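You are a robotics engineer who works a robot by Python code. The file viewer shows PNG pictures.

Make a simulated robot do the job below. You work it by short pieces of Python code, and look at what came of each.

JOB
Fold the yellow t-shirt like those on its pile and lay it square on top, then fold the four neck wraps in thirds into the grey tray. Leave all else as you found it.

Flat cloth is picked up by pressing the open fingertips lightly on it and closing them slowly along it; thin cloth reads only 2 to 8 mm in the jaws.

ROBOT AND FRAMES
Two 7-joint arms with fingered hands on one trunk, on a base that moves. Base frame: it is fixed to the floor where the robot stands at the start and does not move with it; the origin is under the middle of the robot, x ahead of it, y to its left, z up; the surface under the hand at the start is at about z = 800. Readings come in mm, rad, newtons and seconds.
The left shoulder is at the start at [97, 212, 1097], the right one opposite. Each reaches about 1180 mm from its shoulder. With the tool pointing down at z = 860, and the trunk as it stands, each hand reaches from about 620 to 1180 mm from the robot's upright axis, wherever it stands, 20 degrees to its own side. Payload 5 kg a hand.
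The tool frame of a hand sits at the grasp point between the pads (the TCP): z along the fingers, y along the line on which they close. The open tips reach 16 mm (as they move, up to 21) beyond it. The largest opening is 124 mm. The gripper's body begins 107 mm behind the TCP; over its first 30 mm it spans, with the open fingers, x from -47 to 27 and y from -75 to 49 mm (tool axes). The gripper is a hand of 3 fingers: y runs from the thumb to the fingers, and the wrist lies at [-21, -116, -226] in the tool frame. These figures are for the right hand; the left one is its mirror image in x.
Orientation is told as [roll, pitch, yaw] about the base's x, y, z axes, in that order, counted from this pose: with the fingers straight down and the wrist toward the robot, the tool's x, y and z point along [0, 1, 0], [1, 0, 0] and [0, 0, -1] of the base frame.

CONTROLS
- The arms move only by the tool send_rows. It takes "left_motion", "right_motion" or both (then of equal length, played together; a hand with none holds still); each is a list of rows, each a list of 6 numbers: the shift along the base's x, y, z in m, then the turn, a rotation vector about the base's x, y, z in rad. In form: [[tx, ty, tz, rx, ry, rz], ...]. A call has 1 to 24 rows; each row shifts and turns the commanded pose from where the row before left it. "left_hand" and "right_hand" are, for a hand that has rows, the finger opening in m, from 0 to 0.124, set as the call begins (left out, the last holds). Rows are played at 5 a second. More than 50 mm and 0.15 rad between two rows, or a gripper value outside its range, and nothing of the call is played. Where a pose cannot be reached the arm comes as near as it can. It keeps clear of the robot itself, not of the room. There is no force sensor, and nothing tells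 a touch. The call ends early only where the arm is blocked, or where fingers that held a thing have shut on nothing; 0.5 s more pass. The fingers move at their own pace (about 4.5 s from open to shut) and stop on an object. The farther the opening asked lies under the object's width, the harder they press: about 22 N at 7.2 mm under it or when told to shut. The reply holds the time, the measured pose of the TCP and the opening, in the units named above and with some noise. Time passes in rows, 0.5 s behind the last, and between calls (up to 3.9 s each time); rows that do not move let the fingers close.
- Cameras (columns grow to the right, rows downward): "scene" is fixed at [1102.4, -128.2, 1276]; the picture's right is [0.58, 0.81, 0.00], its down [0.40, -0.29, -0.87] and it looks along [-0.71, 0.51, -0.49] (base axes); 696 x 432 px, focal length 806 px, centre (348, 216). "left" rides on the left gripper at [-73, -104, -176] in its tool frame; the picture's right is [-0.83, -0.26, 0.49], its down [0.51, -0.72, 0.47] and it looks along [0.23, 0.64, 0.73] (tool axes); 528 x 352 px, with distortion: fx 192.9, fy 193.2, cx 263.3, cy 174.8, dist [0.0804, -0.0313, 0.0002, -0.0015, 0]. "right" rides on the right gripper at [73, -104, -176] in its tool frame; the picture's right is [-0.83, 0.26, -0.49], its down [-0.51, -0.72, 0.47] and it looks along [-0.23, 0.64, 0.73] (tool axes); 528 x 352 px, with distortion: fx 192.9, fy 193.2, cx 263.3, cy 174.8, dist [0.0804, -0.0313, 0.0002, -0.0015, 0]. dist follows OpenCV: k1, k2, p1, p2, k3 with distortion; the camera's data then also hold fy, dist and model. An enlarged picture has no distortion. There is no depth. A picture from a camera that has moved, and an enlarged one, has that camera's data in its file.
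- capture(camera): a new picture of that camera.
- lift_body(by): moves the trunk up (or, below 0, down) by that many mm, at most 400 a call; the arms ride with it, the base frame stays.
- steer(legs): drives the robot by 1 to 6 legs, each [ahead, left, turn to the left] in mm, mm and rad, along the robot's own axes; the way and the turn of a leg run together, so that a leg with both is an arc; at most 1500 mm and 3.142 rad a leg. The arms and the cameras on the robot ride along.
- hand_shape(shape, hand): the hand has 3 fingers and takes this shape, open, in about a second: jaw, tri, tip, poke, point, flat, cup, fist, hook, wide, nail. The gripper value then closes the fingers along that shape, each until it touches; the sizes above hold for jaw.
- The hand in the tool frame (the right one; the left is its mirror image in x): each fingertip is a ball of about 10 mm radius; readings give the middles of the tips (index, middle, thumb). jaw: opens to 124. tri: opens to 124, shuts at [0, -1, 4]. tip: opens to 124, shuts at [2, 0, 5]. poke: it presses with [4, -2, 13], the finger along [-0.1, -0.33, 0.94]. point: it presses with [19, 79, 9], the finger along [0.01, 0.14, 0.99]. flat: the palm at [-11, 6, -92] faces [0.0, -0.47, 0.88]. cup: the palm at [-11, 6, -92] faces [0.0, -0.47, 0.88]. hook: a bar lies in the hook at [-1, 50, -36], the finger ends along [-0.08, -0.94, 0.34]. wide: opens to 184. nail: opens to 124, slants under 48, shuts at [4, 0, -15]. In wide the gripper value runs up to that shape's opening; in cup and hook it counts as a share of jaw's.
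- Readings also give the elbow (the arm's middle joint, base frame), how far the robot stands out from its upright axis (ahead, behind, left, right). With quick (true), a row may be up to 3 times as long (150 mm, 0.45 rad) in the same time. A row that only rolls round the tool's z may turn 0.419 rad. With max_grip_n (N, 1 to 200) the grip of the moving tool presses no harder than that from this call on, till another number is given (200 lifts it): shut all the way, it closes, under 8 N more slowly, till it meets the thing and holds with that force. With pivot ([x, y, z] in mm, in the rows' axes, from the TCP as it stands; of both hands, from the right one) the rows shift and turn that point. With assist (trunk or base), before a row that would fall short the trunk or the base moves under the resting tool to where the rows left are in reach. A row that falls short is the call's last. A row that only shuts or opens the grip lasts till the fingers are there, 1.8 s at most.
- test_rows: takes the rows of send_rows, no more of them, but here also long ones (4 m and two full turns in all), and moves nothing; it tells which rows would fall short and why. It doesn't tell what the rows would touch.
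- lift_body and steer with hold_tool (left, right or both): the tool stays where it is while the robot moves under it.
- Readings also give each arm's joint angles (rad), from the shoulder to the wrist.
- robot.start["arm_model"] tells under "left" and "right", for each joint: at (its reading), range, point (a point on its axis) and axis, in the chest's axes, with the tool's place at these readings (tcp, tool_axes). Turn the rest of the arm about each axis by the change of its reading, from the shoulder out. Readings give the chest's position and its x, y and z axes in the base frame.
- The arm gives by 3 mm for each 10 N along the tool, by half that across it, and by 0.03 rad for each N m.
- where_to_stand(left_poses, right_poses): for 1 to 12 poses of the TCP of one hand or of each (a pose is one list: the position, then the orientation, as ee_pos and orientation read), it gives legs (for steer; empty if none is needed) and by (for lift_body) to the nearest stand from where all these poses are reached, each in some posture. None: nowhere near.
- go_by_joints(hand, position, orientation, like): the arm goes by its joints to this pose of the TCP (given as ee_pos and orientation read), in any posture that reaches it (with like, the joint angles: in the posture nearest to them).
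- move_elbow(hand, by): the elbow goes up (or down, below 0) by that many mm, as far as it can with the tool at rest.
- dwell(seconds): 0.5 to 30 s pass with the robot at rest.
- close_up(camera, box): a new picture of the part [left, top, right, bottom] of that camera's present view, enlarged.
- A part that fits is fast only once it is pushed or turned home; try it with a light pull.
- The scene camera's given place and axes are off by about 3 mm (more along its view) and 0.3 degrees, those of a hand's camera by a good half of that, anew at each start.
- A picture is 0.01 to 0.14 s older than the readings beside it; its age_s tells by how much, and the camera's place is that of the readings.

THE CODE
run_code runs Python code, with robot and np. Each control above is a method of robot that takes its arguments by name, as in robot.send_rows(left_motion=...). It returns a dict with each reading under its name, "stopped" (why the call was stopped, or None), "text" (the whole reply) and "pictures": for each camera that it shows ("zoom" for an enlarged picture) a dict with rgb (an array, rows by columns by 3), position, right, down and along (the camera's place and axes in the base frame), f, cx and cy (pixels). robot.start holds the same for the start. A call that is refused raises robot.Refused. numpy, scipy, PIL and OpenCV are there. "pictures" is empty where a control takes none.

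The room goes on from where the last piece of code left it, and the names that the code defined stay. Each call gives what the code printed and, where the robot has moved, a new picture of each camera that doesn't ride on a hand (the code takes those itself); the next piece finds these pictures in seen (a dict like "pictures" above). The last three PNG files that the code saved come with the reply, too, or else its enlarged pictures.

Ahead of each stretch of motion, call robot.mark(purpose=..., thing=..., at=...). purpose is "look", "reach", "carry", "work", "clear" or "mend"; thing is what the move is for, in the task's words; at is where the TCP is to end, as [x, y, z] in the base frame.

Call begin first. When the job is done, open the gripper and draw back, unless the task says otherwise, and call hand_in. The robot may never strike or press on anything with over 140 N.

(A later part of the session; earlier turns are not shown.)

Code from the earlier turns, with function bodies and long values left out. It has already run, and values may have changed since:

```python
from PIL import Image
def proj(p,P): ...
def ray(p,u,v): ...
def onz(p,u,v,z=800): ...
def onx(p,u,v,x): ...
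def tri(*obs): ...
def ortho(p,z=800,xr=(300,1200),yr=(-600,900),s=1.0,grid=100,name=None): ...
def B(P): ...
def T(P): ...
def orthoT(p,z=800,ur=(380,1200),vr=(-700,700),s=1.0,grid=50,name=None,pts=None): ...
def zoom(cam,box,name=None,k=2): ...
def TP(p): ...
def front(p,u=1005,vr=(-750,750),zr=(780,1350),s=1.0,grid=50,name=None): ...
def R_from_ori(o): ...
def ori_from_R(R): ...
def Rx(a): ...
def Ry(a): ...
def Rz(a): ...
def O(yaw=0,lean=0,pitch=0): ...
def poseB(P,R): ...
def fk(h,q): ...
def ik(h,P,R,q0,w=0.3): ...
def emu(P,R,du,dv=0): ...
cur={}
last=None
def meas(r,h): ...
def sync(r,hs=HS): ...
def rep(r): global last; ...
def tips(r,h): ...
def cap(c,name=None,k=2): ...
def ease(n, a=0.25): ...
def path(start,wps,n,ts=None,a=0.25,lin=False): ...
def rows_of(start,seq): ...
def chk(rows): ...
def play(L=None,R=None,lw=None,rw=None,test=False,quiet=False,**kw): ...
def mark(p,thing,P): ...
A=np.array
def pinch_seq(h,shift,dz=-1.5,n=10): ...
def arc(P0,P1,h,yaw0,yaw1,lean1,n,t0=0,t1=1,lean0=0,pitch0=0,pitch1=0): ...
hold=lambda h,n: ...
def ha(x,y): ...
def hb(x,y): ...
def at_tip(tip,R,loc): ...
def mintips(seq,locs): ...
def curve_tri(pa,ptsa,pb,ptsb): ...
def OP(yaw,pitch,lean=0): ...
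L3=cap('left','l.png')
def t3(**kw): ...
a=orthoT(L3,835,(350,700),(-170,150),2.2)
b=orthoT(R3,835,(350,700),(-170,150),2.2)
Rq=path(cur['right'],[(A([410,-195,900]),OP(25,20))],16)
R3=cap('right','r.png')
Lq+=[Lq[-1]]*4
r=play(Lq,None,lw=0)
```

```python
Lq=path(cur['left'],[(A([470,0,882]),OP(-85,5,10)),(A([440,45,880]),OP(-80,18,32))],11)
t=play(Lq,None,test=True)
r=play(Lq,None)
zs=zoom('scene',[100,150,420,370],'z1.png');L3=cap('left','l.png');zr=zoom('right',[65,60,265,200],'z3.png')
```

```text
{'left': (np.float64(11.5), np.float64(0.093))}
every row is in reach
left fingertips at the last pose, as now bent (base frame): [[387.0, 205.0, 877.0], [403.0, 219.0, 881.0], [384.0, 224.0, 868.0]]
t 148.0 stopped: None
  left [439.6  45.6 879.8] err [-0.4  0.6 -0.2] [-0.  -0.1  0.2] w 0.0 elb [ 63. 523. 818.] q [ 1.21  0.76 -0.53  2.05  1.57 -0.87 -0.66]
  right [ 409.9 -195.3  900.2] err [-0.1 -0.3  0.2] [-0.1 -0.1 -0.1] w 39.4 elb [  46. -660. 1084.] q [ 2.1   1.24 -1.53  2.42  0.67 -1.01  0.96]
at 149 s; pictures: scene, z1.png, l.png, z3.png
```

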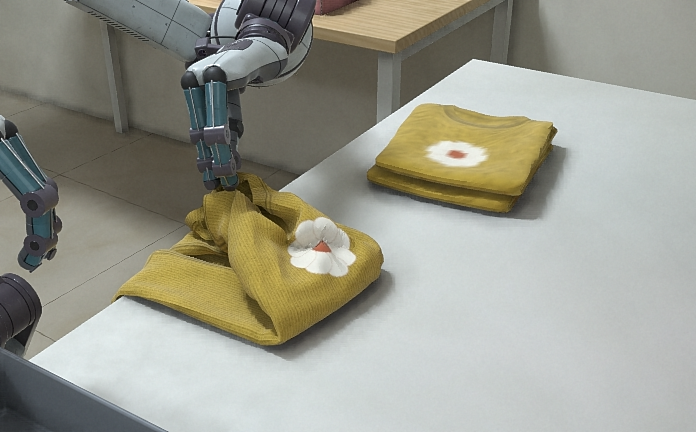

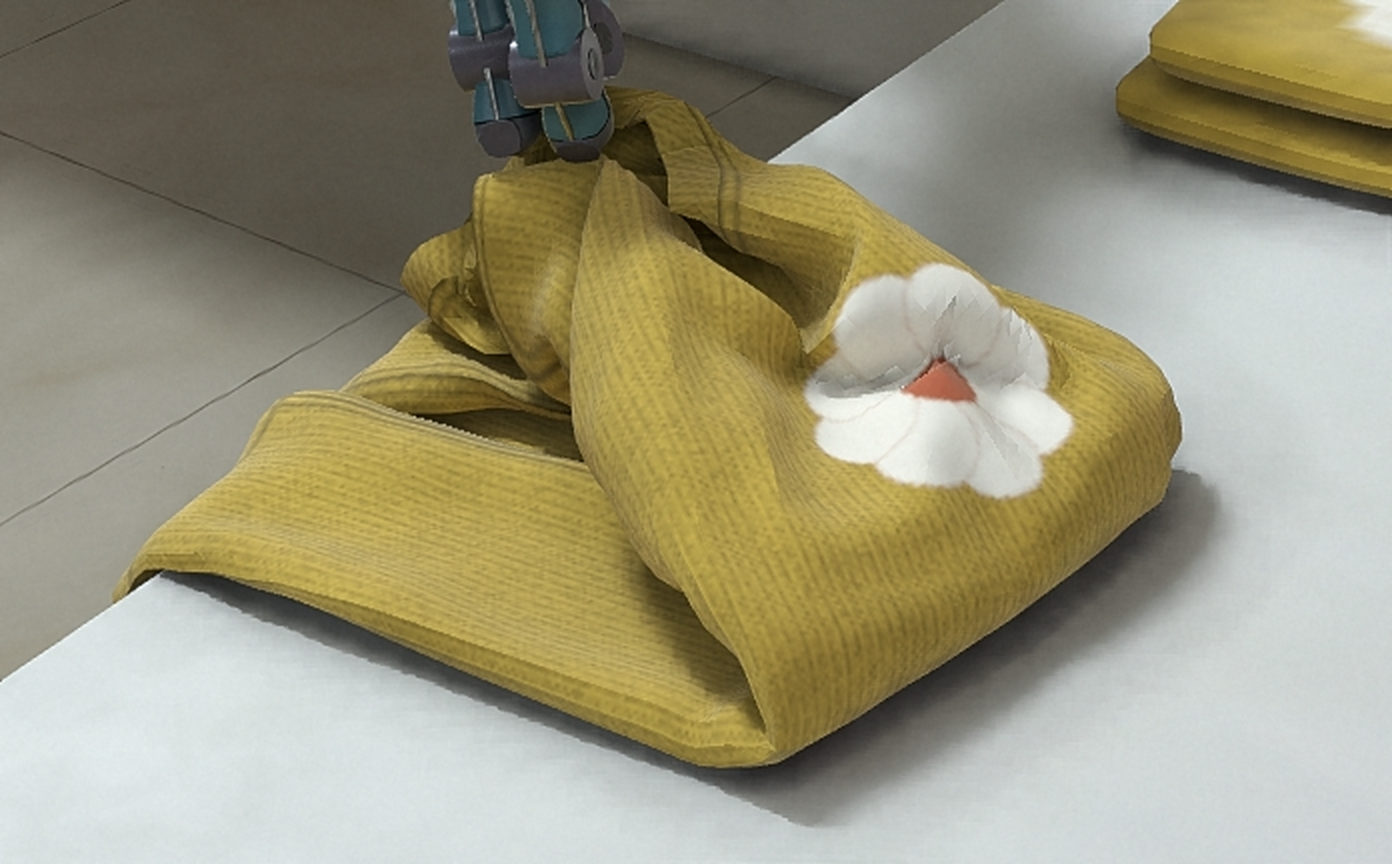

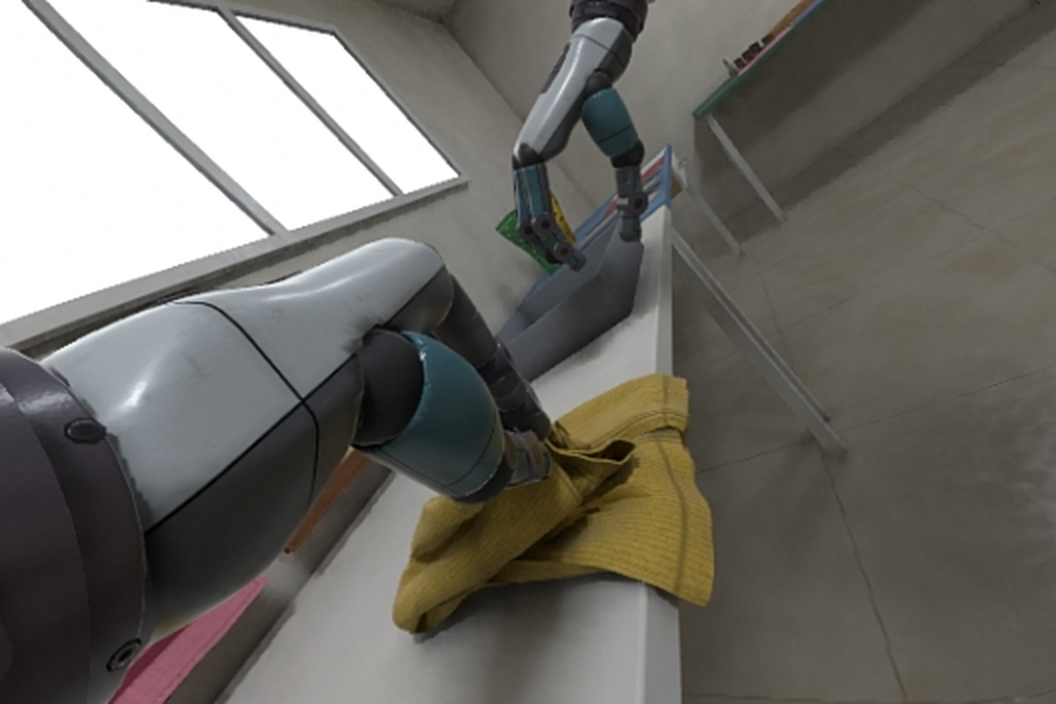

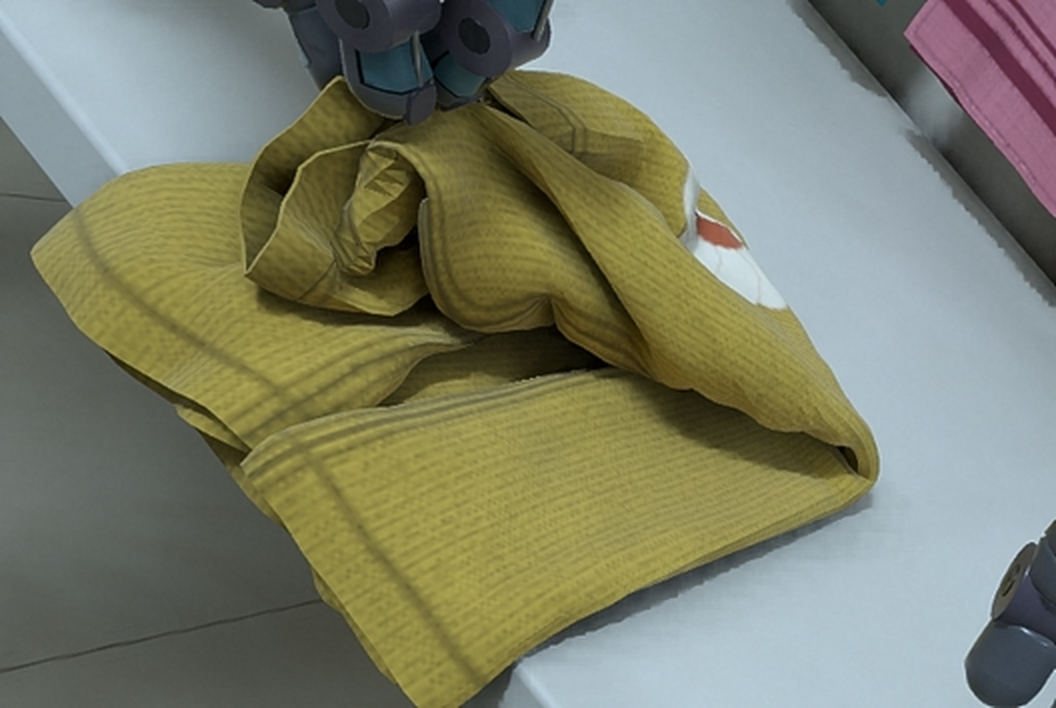

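```python
Lq=path(cur['left'],[(A([450,55,852]),OP(-80,18,36))],5)
r=play(Lq,None,quiet=True)
Lq=[cur['left']]*4+path(cur['left'],[(A([442,85,868]),OP(-78,18,34)),(A([430,115,900]),OP(-55,20,15))],8)
t=play(Lq,None,test=True)
r=play(Lq,None,lw=40)
zs=zoom('scene',[100,170,420,370],'z1.png');zl=zoom('left',[230,110,430,300],'z2.png');zr=zoom('right',[65,60,265,200],'z3.png')
```

```text
{'left': (np.float64(19.7), np.float64(0.087))}
every row is in reach
left fingertips at the last pose, as now bent (base frame): [[352.0, 267.0, 896.0], [363.0, 285.0, 899.0], [342.0, 283.0, 890.0]]
t 154.6 stopped: None
  left [429.6 115.4 899.7] err [-0.4  0.4 -0.3] [-0.1  0.2  0.4] w 41.5 elb [ 45. 571. 868.] q [ 1.25  0.91 -0.52  2.24  1.13 -0.99  0.  ]
  right [ 410.  -195.3  900.1] err [-0.  -0.3  0.1] [-0.1 -0.1 -0.1] w 39.4 elb [  46. -660. 1083.] q [ 2.11  1.24 -1.53  2.42  0.67 -1.02  0.96]
at 155 s; pictures: scene, z1.png, z2.png, z3.png
```

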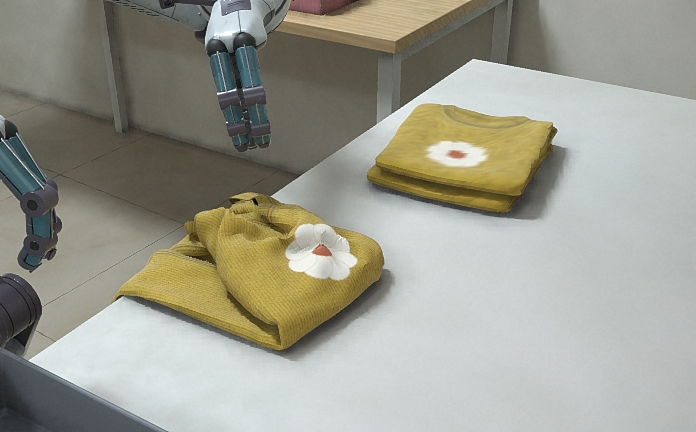

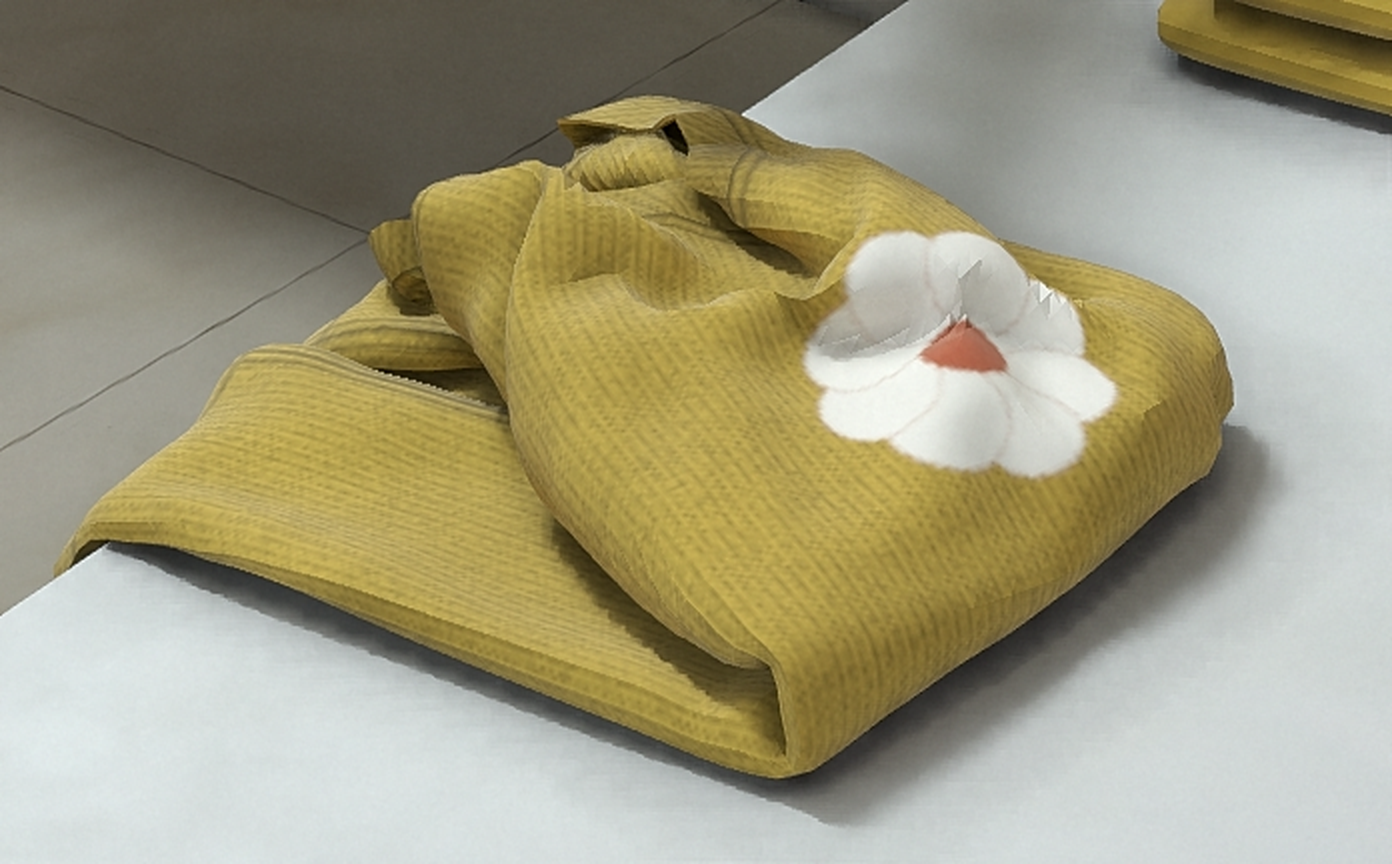

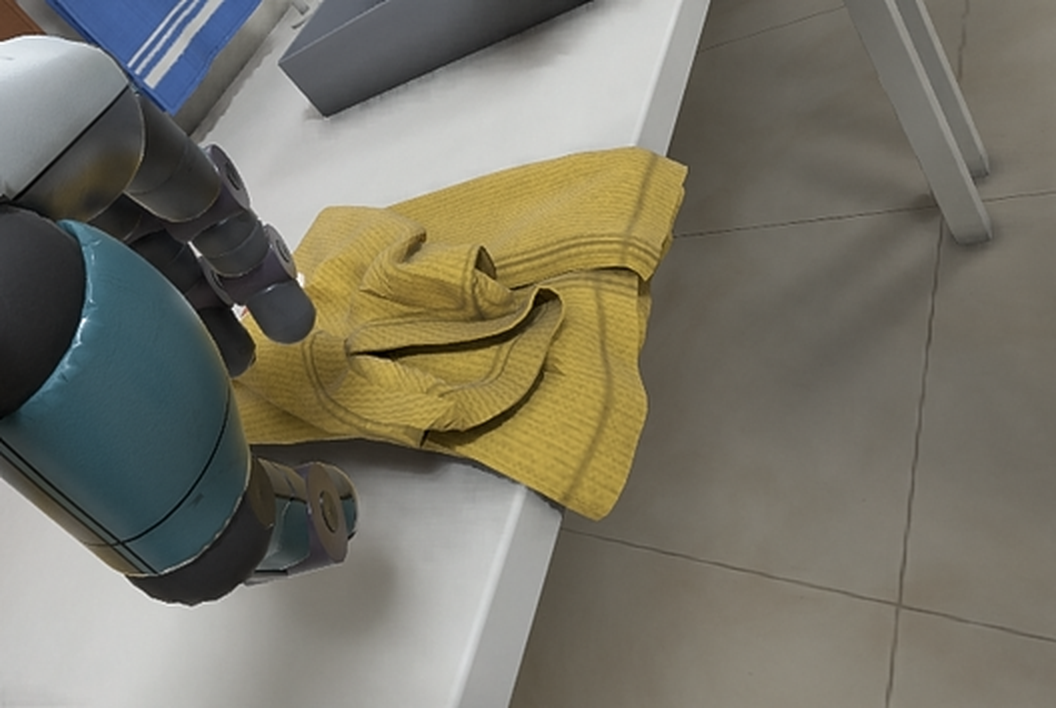

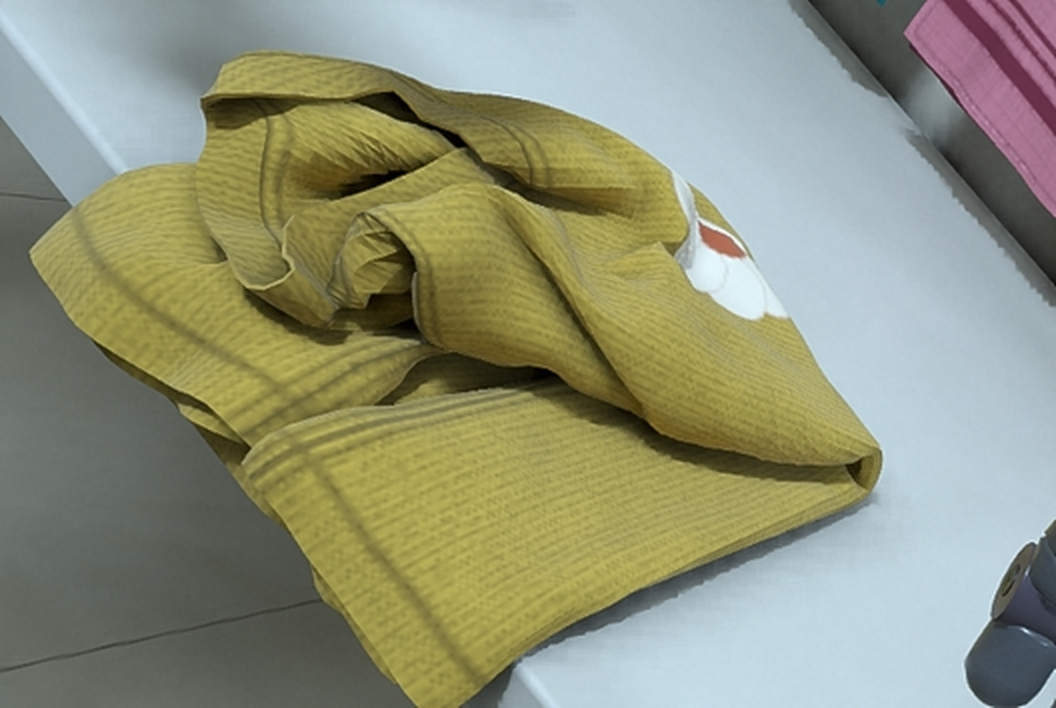

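```python
print('Rsh',t3(zs=(425,190),zr=(372,212),zl=(482,246)))
print('Rkink',t3(zs=(545,168),zr=(490,186),zl=(365,285)))
print('R flap edge low',t3(zs=(440,300),zr=(428,335)))
print('R collar tip',t3(zs=(372,238),zr=(245,288),zl=(545,290)))
print('L collar edge a',t3(zs=(560,122),zr=(203,100),zl=(445,395)))
print('front neck',t3(zs=(672,122),zr=(395,95),zl=(352,352)))
print('L shoulder',t3(zr=(240,58),zl=(430,430)))
print('hemR',t3(zr=(440,707),zl=(686,166)),'hemL',t3(zr=(32,252),zl=(600,520)))
print('foldR',t3(zs=(790,770),zr=(878,480)))
zl2=zoom('left',[275,160,365,235],'z1.png');zr2=zoom('right',[95,62,195,135],'z2.png');zs2=zoom('scene',[175,180,305,262],'z3.png')
```

```text
Rsh (array([426.,  18., 850.]), [5.2, 4.9, 4.5])
Rkink (array([465.,  31., 858.]), [6.9, 3.0, 8.9])
R flap edge low (array([441.,   5., 823.]), [0.3, 0.3])
R collar tip (array([406.,  21., 826.]), [2.6, 6.5, 7.5])
L collar edge a (array([423.,  76., 838.]), [1.9, 6.0, 6.3])
front neck (array([464.,  69., 854.]), [3.2, 4.4, 4.7])
L shoulder (array([430.,  88., 841.]), [1.1, 1.1])
hemR (array([398., -88., 786.]), [0.6, 0.6]) hemL (array([398.,  82., 776.]), [4.3, 4.3])
foldR (array([610., -80., 808.]), [3.8, 3.8])
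at 155 s; pictures: z1.png, z2.png, z3.png
```

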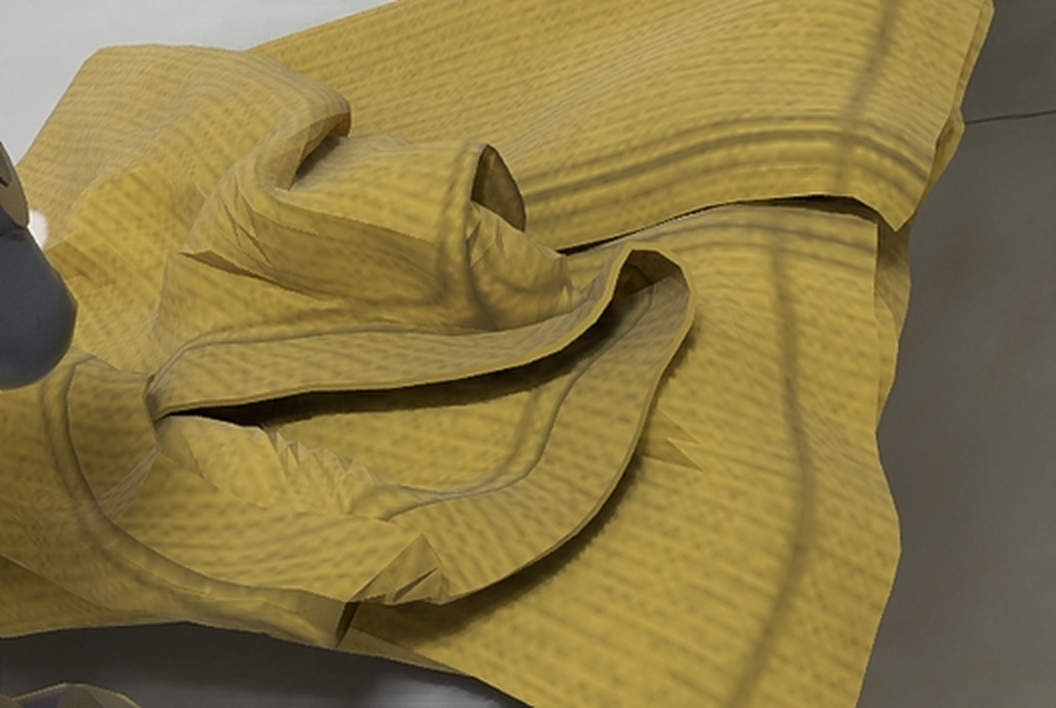

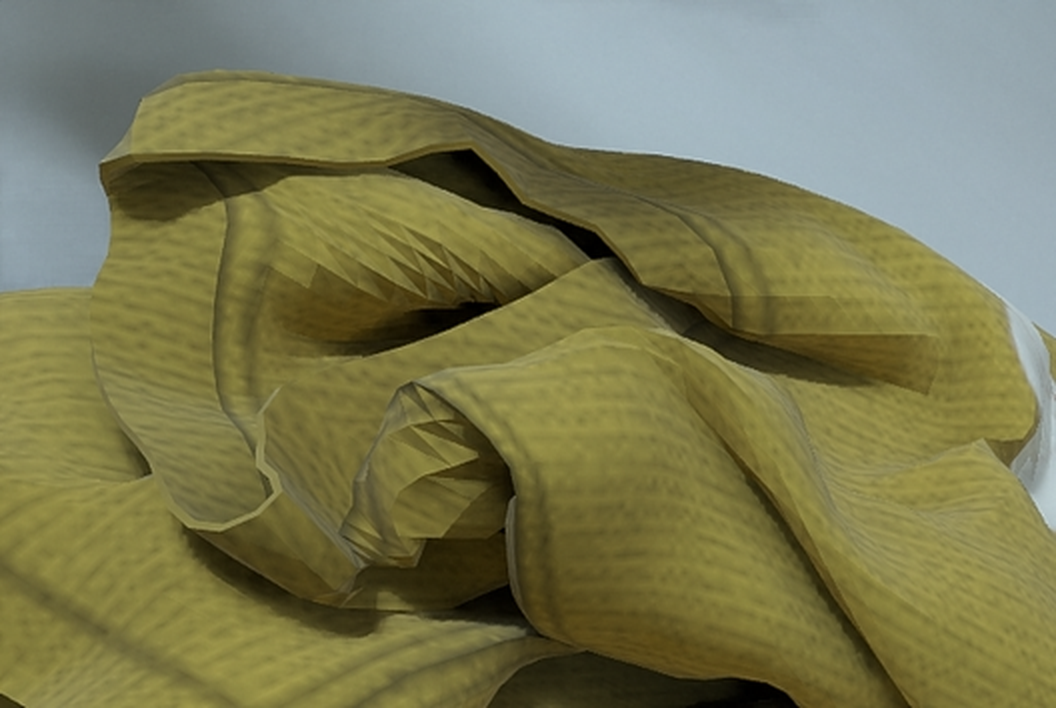

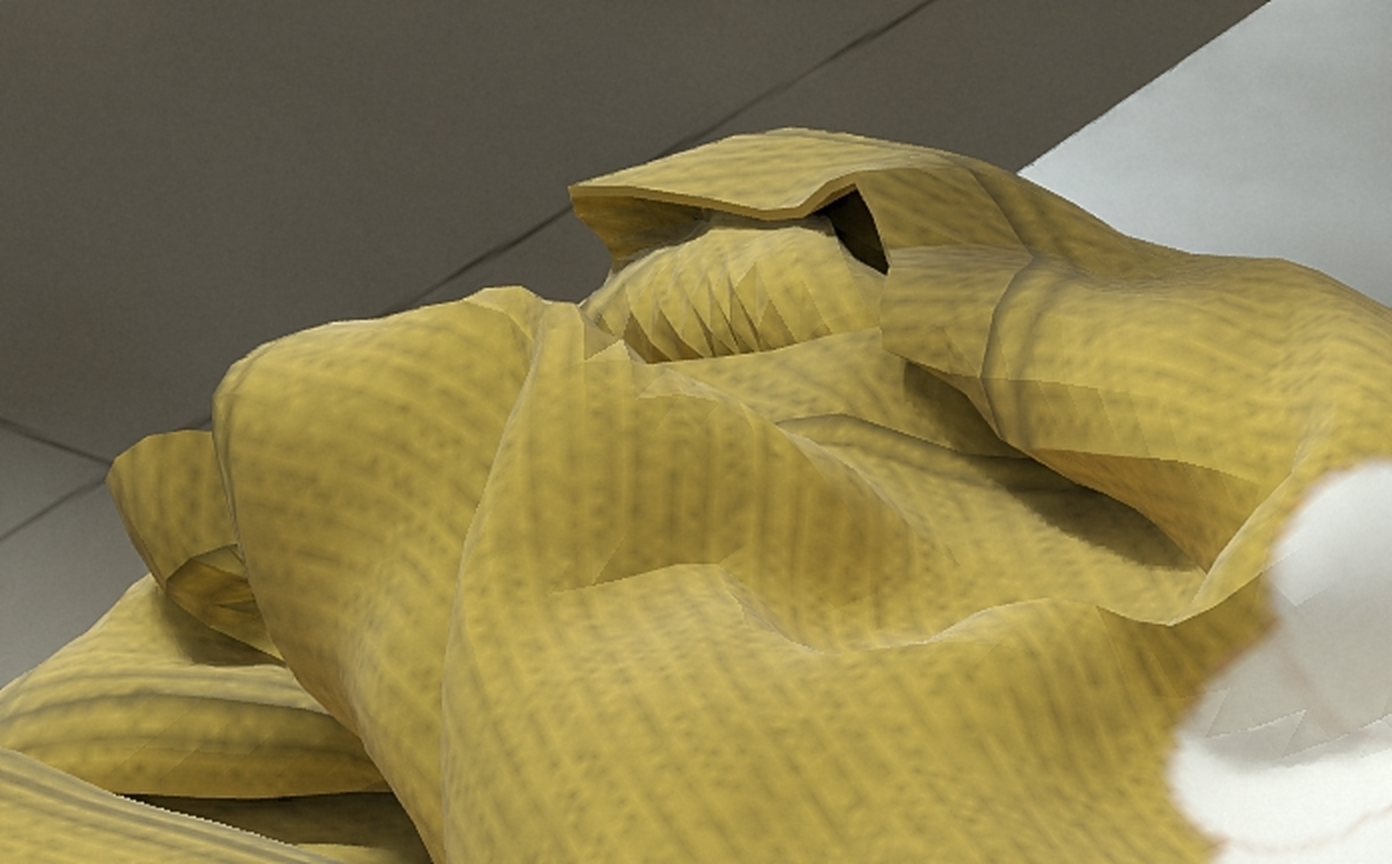

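```python
print('Rsh',t3(zl2=(483,145),zr2=(412,382)))
print('Rsh ridge',t3(zl2=(300,200),zr2=(610,328)))
print('R collar tip',t3(zl2=(680,270),zr2=(195,525)))
print('L collar tip',t3(zl2=(425,537),zr2=(102,165)))
print('front neck kink',t3(zl2=(160,420),zr2=(470,150)))
print('L shoulder',t3(zl2=(345,610),zr2=(175,78)))
print('scene only',t3(zs2=(570,188),zr2=(102,165)),t3(zs2=(570,188),zl2=(425,537)))
L3=cap('left');R3=cap('right');S3=cap('scene')
a=orthoT(L3,799,(350,800),(-330,270),1.3);b=orthoT(R3,799,(350,800),(-330,270),1.3)
Image.fromarray(np.hstack([a,b])).save('o1.png')
```

```text
Rsh (array([421.,  20., 855.]), [3.6, 3.6])
Rsh ridge (array([453.,  28., 859.]), [1.6, 1.6])
R collar tip (array([404.,  22., 826.]), [3.6, 3.6])
L collar tip (array([420.,  77., 838.]), [3.8, 3.8])
front neck kink (array([461.,  70., 857.]), [3.4, 3.4])
L shoulder (array([431.,  90., 842.]), [0.7, 0.7])
scene only (array([419.,  80., 833.]), [0.2, 0.2]) (array([425.,  75., 838.]), [0.8, 0.8])
at 155 s; pictures: o1.png
```

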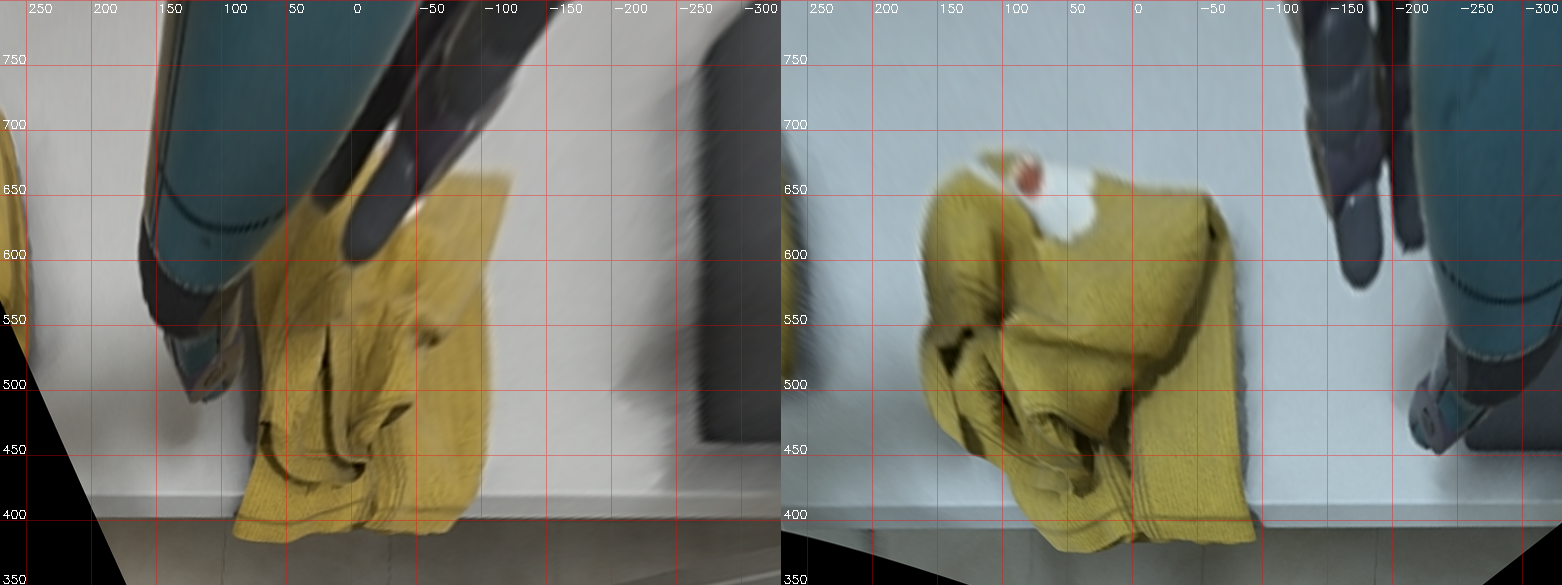

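```python
mark('mend','yellow t-shirt',[435,20,848])
Rq=path(cur['right'],[(A([432,-30,905]),OP(85,5,5)),(A([435,20,880]),O(102,8)),(A([435,20,848]),O(102,8))],17)
Lq=path(cur['left'],[(A([440,200,900]),OP(-70,15,15))],10);Lq+=[Lq[-1]]*7
t=play(Lq,Rq,test=True)
r=play(Lq,Rq,rw=28)
print(np.round(tips(r,'right'),1))
zs=zoom('scene',[140,150,340,275],'z1.png');zl=zoom('left',[270,130,430,250],'z2.png');zr=zoom('right',[190,160,330,270],'z3.png')
```

```text
{'left': (np.float64(10.4), np.float64(0.034)), 'right': (np.float64(24.0), np.float64(0.111))}
every row is in reach
left fingertips at the last pose, as now bent (base frame): [[342.0, 330.0, 904.0], [358.0, 347.0, 908.0], [307.0, 377.0, 887.0]]
right fingertips at the last pose, as now bent (base frame): [[370.0, 206.0, 839.0], [389.0, 221.0, 839.0], [410.0, 162.0, 849.0]]
t 158.4 stopped: None
  left [439.7 199.9 900.2] err [-0.3 -0.1  0.2] [-0.  -0.2  0.1] w 41.5 elb [ 25. 602. 908.] q [ 1.28  1.02 -0.47  2.04  1.64 -1.05 -0.57]
  right [434.7  19.7 847.7] err [-0.3 -0.3 -0.3] [ 0.2 -0.1  0.1] w 26.2 elb [ 272. -449. 1094.] q [ 2.18  0.58 -1.58  1.74  1.89 -1.16 -0.68]
[[420.9  40.4 839.4]
 [445.1  45.6 839.3]
 [440.4  -5.5 847.2]]
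at 158 s; pictures: scene, z1.png, z2.png, z3.png
```

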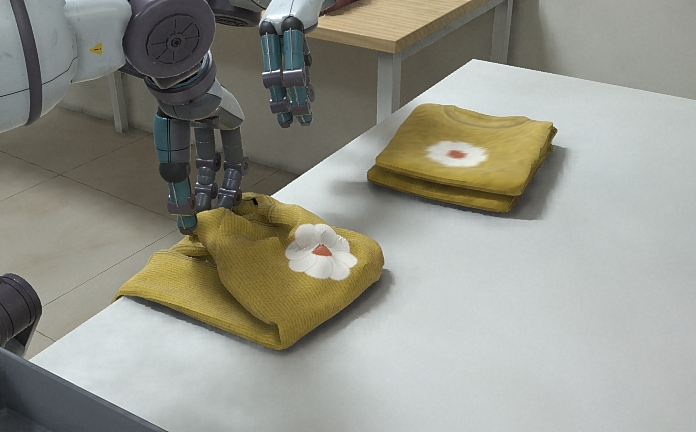

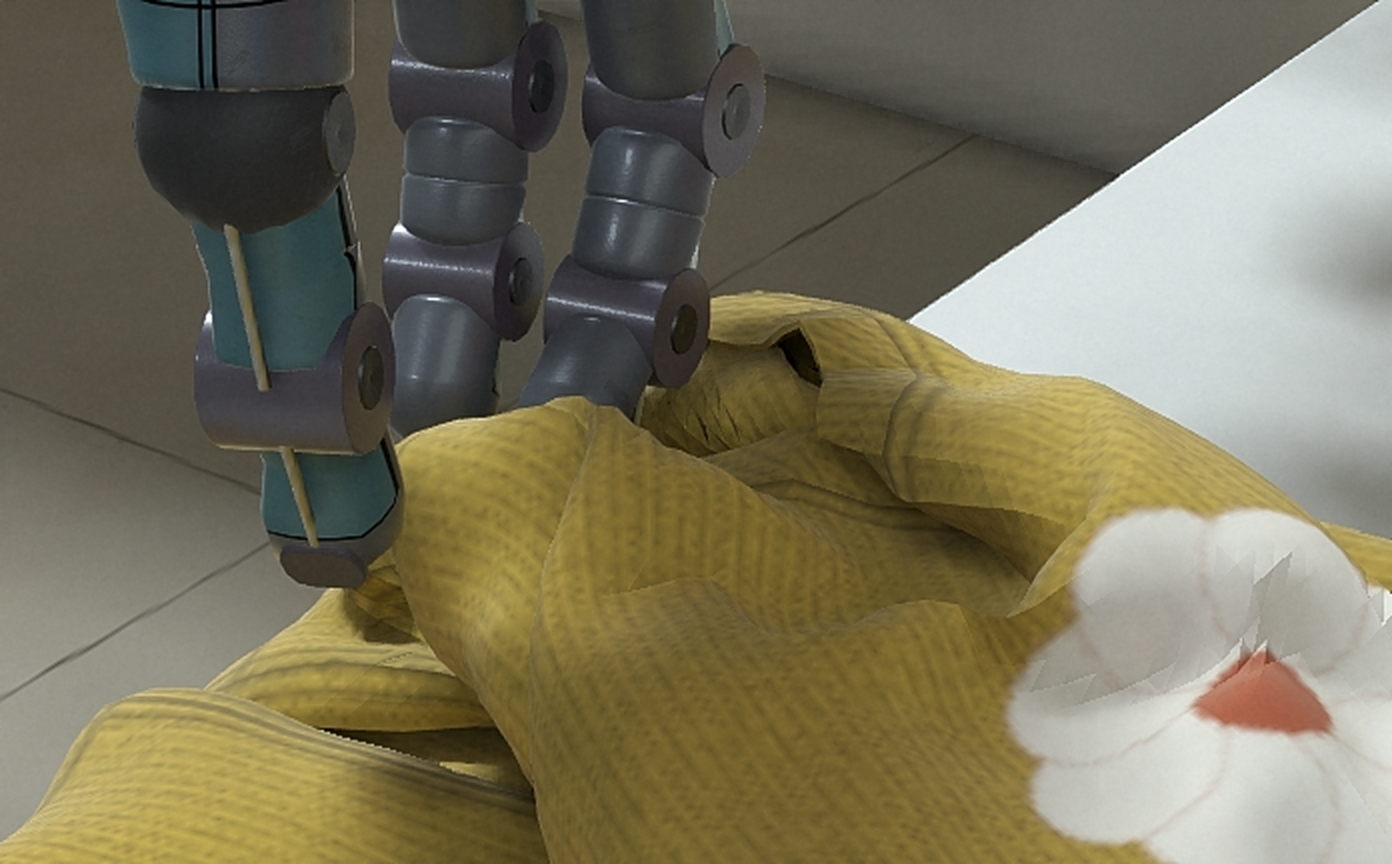

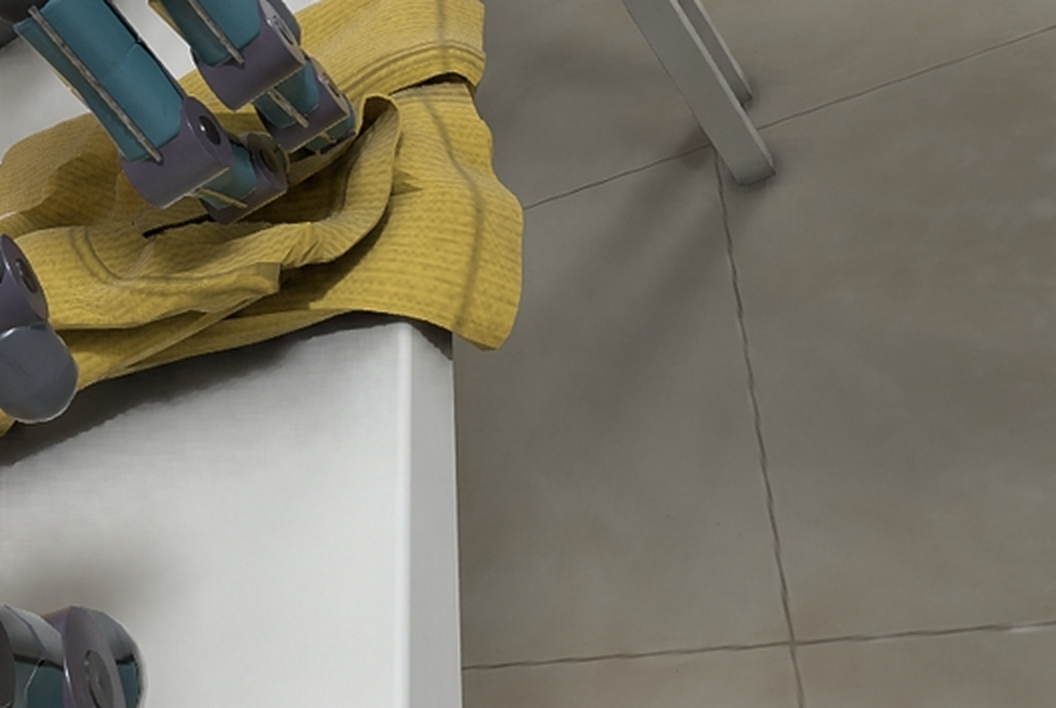

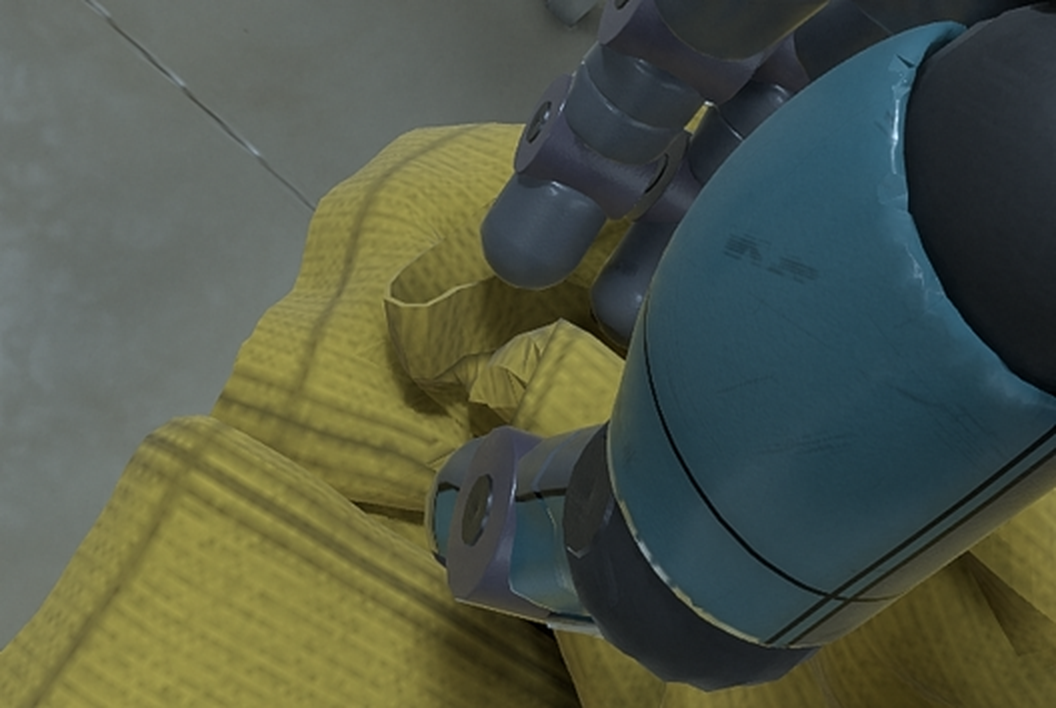

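```python
print(t3(zs=(405,442),zr=(560,322)))
print('thumb check',t3(zs=(335,530),zr=(478,515)), np.round(tips(last,'right')[2]))
print('proj thumb in scene zoom',2*proj(zs,B(tips(last,'right'))))
```

```text
(array([429.,  23., 846.]), [4.9, 4.9])
thumb check (array([438.,  -8., 845.]), [0.9, 0.9]) [440.  -6. 847.]
proj thumb in scene zoom [[463.23484142 400.79522432]
 [601.84344262 425.74405168]
 [362.66006755 512.55392699]]
at 158 s; pictures: none, as the robot has not moved
```

```python
Rq=path(cur['right'],[(A([438,20,842]),O(102,6))],2,a=0);Rq+=[Rq[-1]]*5
r=play(None,Rq,rw=0)
print(np.round(tips(r,'right'),1),r['right_fingertips'])
zr=zoom('right',[190,160,330,270],'z3.png')
Rq=path(cur['right'],[(A([434,5,862]),O(100,-5)),(A([424,-45,866]),O(92,-28))],9)
t=play(None,Rq,test=True)
r=play(None,Rq)
zs=zoom('scene',[90,170,410,370],'z1.png');zl=zoom('left',[270,100,450,240],'z2.png')
```

```text
t 160.2 stopped: None
  left [439.7 199.9 900.2] err [-0.3 -0.1  0.2] [-0.  -0.2  0.1] w 41.5 elb [ 25. 602. 908.] q [ 1.28  1.02 -0.47  2.04  1.63 -1.05 -0.57]
  right [437.5  19.4 842.6] err [-0.5 -0.6  0.6] [-0.3 -0.2  0.1] w 0.0 elb [ 270. -454. 1091.] q [ 2.17  0.59 -1.59  1.73  1.9  -1.13 -0.7 ]
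[[423.5  15.1 838.6]
 [452.   28.  835. ]
 [438.6  10.6 839.9]] [[14.5, -0.8, 4.4], [-16.1, 6.1, 6.7], [0.7, -8.5, 3.7]]
{'right': (np.float64(10.9), np.float64(0.084))}
every row is in reach
right fingertips at the last pose, as now bent (base frame): [[395.0, 118.0, 862.0], [419.0, 138.0, 864.0], [410.0, 119.0, 859.0]]
t 162.6 stopped: None
  left [439.5 200.1 900.3] err [-0.5  0.1  0.3] [-0.  -0.2  0.1] w 41.5 elb [ 25. 602. 908.] q [ 1.28  1.02 -0.47  2.04  1.64 -1.05 -0.57]
  right [423.1 -46.1 865.8] err [-0.9 -1.1 -0.2] [-0.1 -0.1 -0.2] w 0.0 elb [ 152. -582. 1001.] q [ 1.84  0.94 -1.31  1.87  2.26 -0.81 -1.06]
at 163 s; pictures: scene, z3.png, z1.png, z2.png
```

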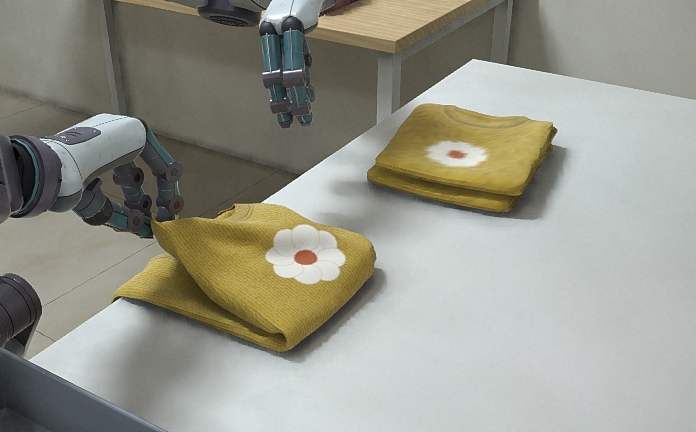

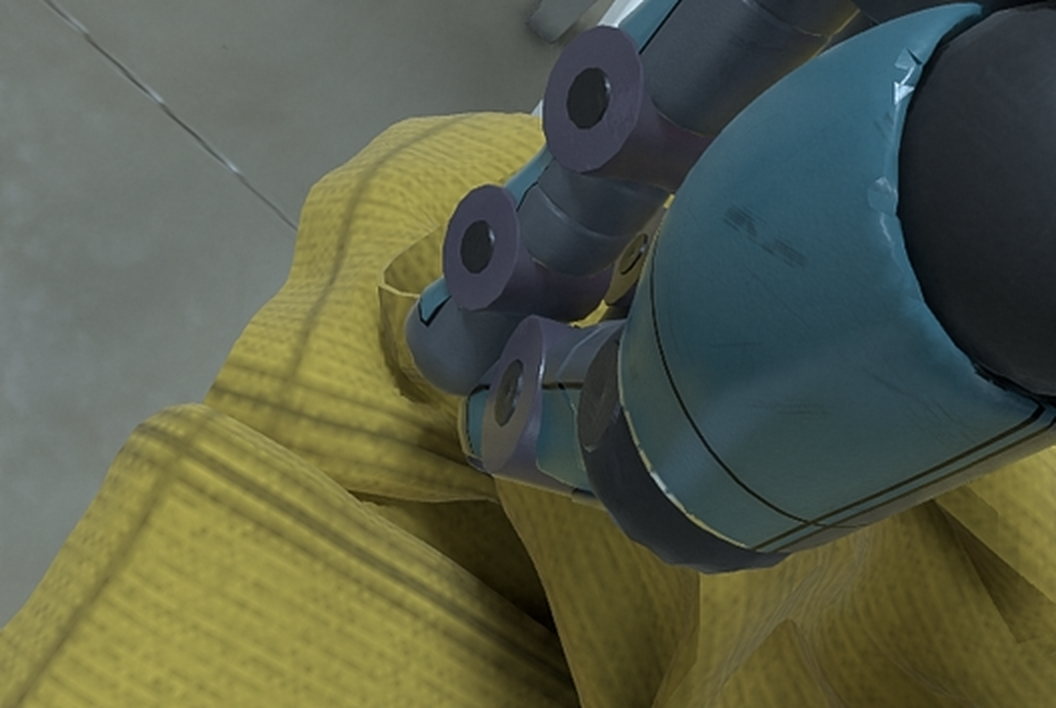

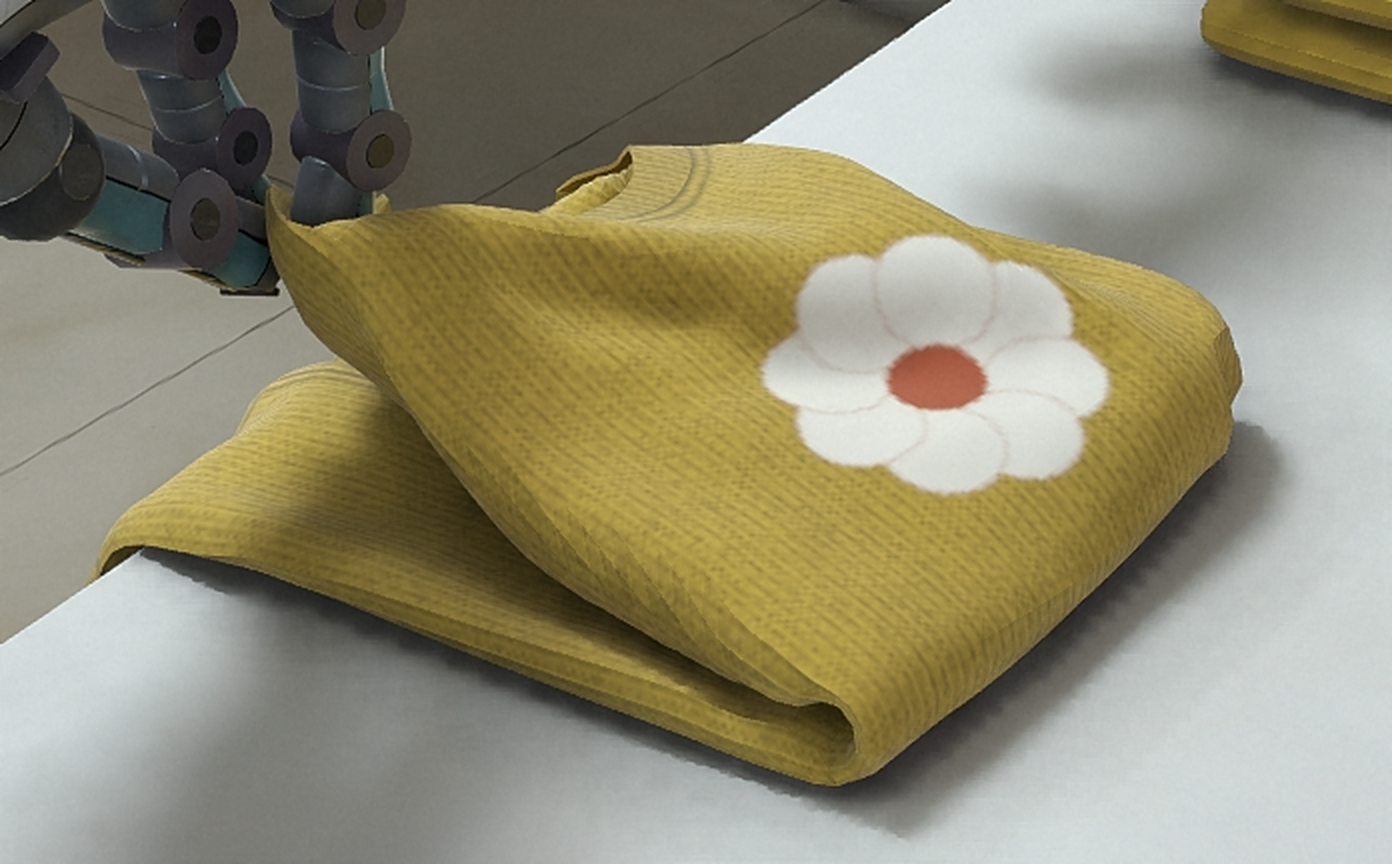

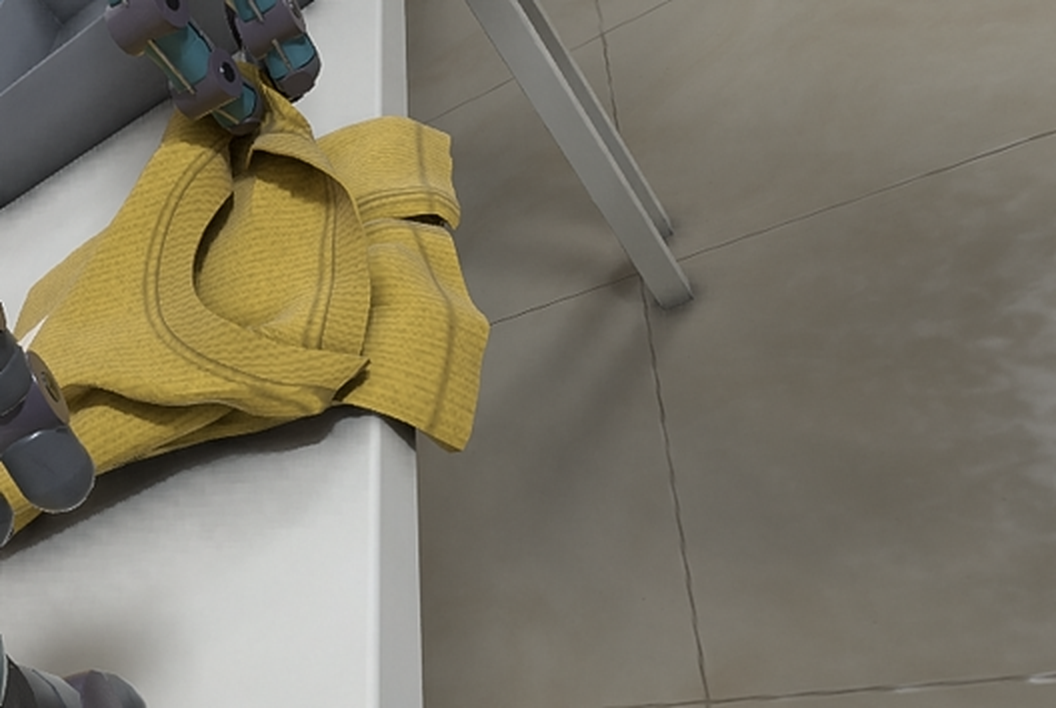

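```python
ps=cap('scene','s.png'); pl=cap('left','l.png'); pr=cap('right','r.png')
print(T(ps['position']),T(pl['position']),T(pr['position']))
rep(last)
print(last['left_fingertips'],last['right_fingertips'])
```

```text
[ 964.67281977 -548.75071826 1276.        ] [ 292.33708347  308.39033647 1018.5       ] [ 353.62994185 -221.58951741  972.3       ]
t 162.6 stopped: None
  left [439.5 200.1 900.3] err [-0.5  0.1  0.3] [-0.  -0.2  0.1] w 41.5 elb [ 25. 602. 908.] q [ 1.28  1.02 -0.47  2.04  1.64 -1.05 -0.57]
  right [423.1 -46.1 865.8] err [-0.9 -1.1 -0.2] [-0.1 -0.1 -0.2] w 0.0 elb [ 152. -582. 1001.] q [ 1.84  0.94 -1.31  1.87  2.26 -0.81 -1.06]
[[-7.8, 29.3, 5.2], [16.0, 28.7, 3.8], [-0.2, -30.8, 3.0]] [[8.1, 1.6, 4.3], [-16.9, 5.6, 6.5], [-2.3, -7.1, 3.2]]
at 163 s; pictures: s.png, l.png, r.png
```

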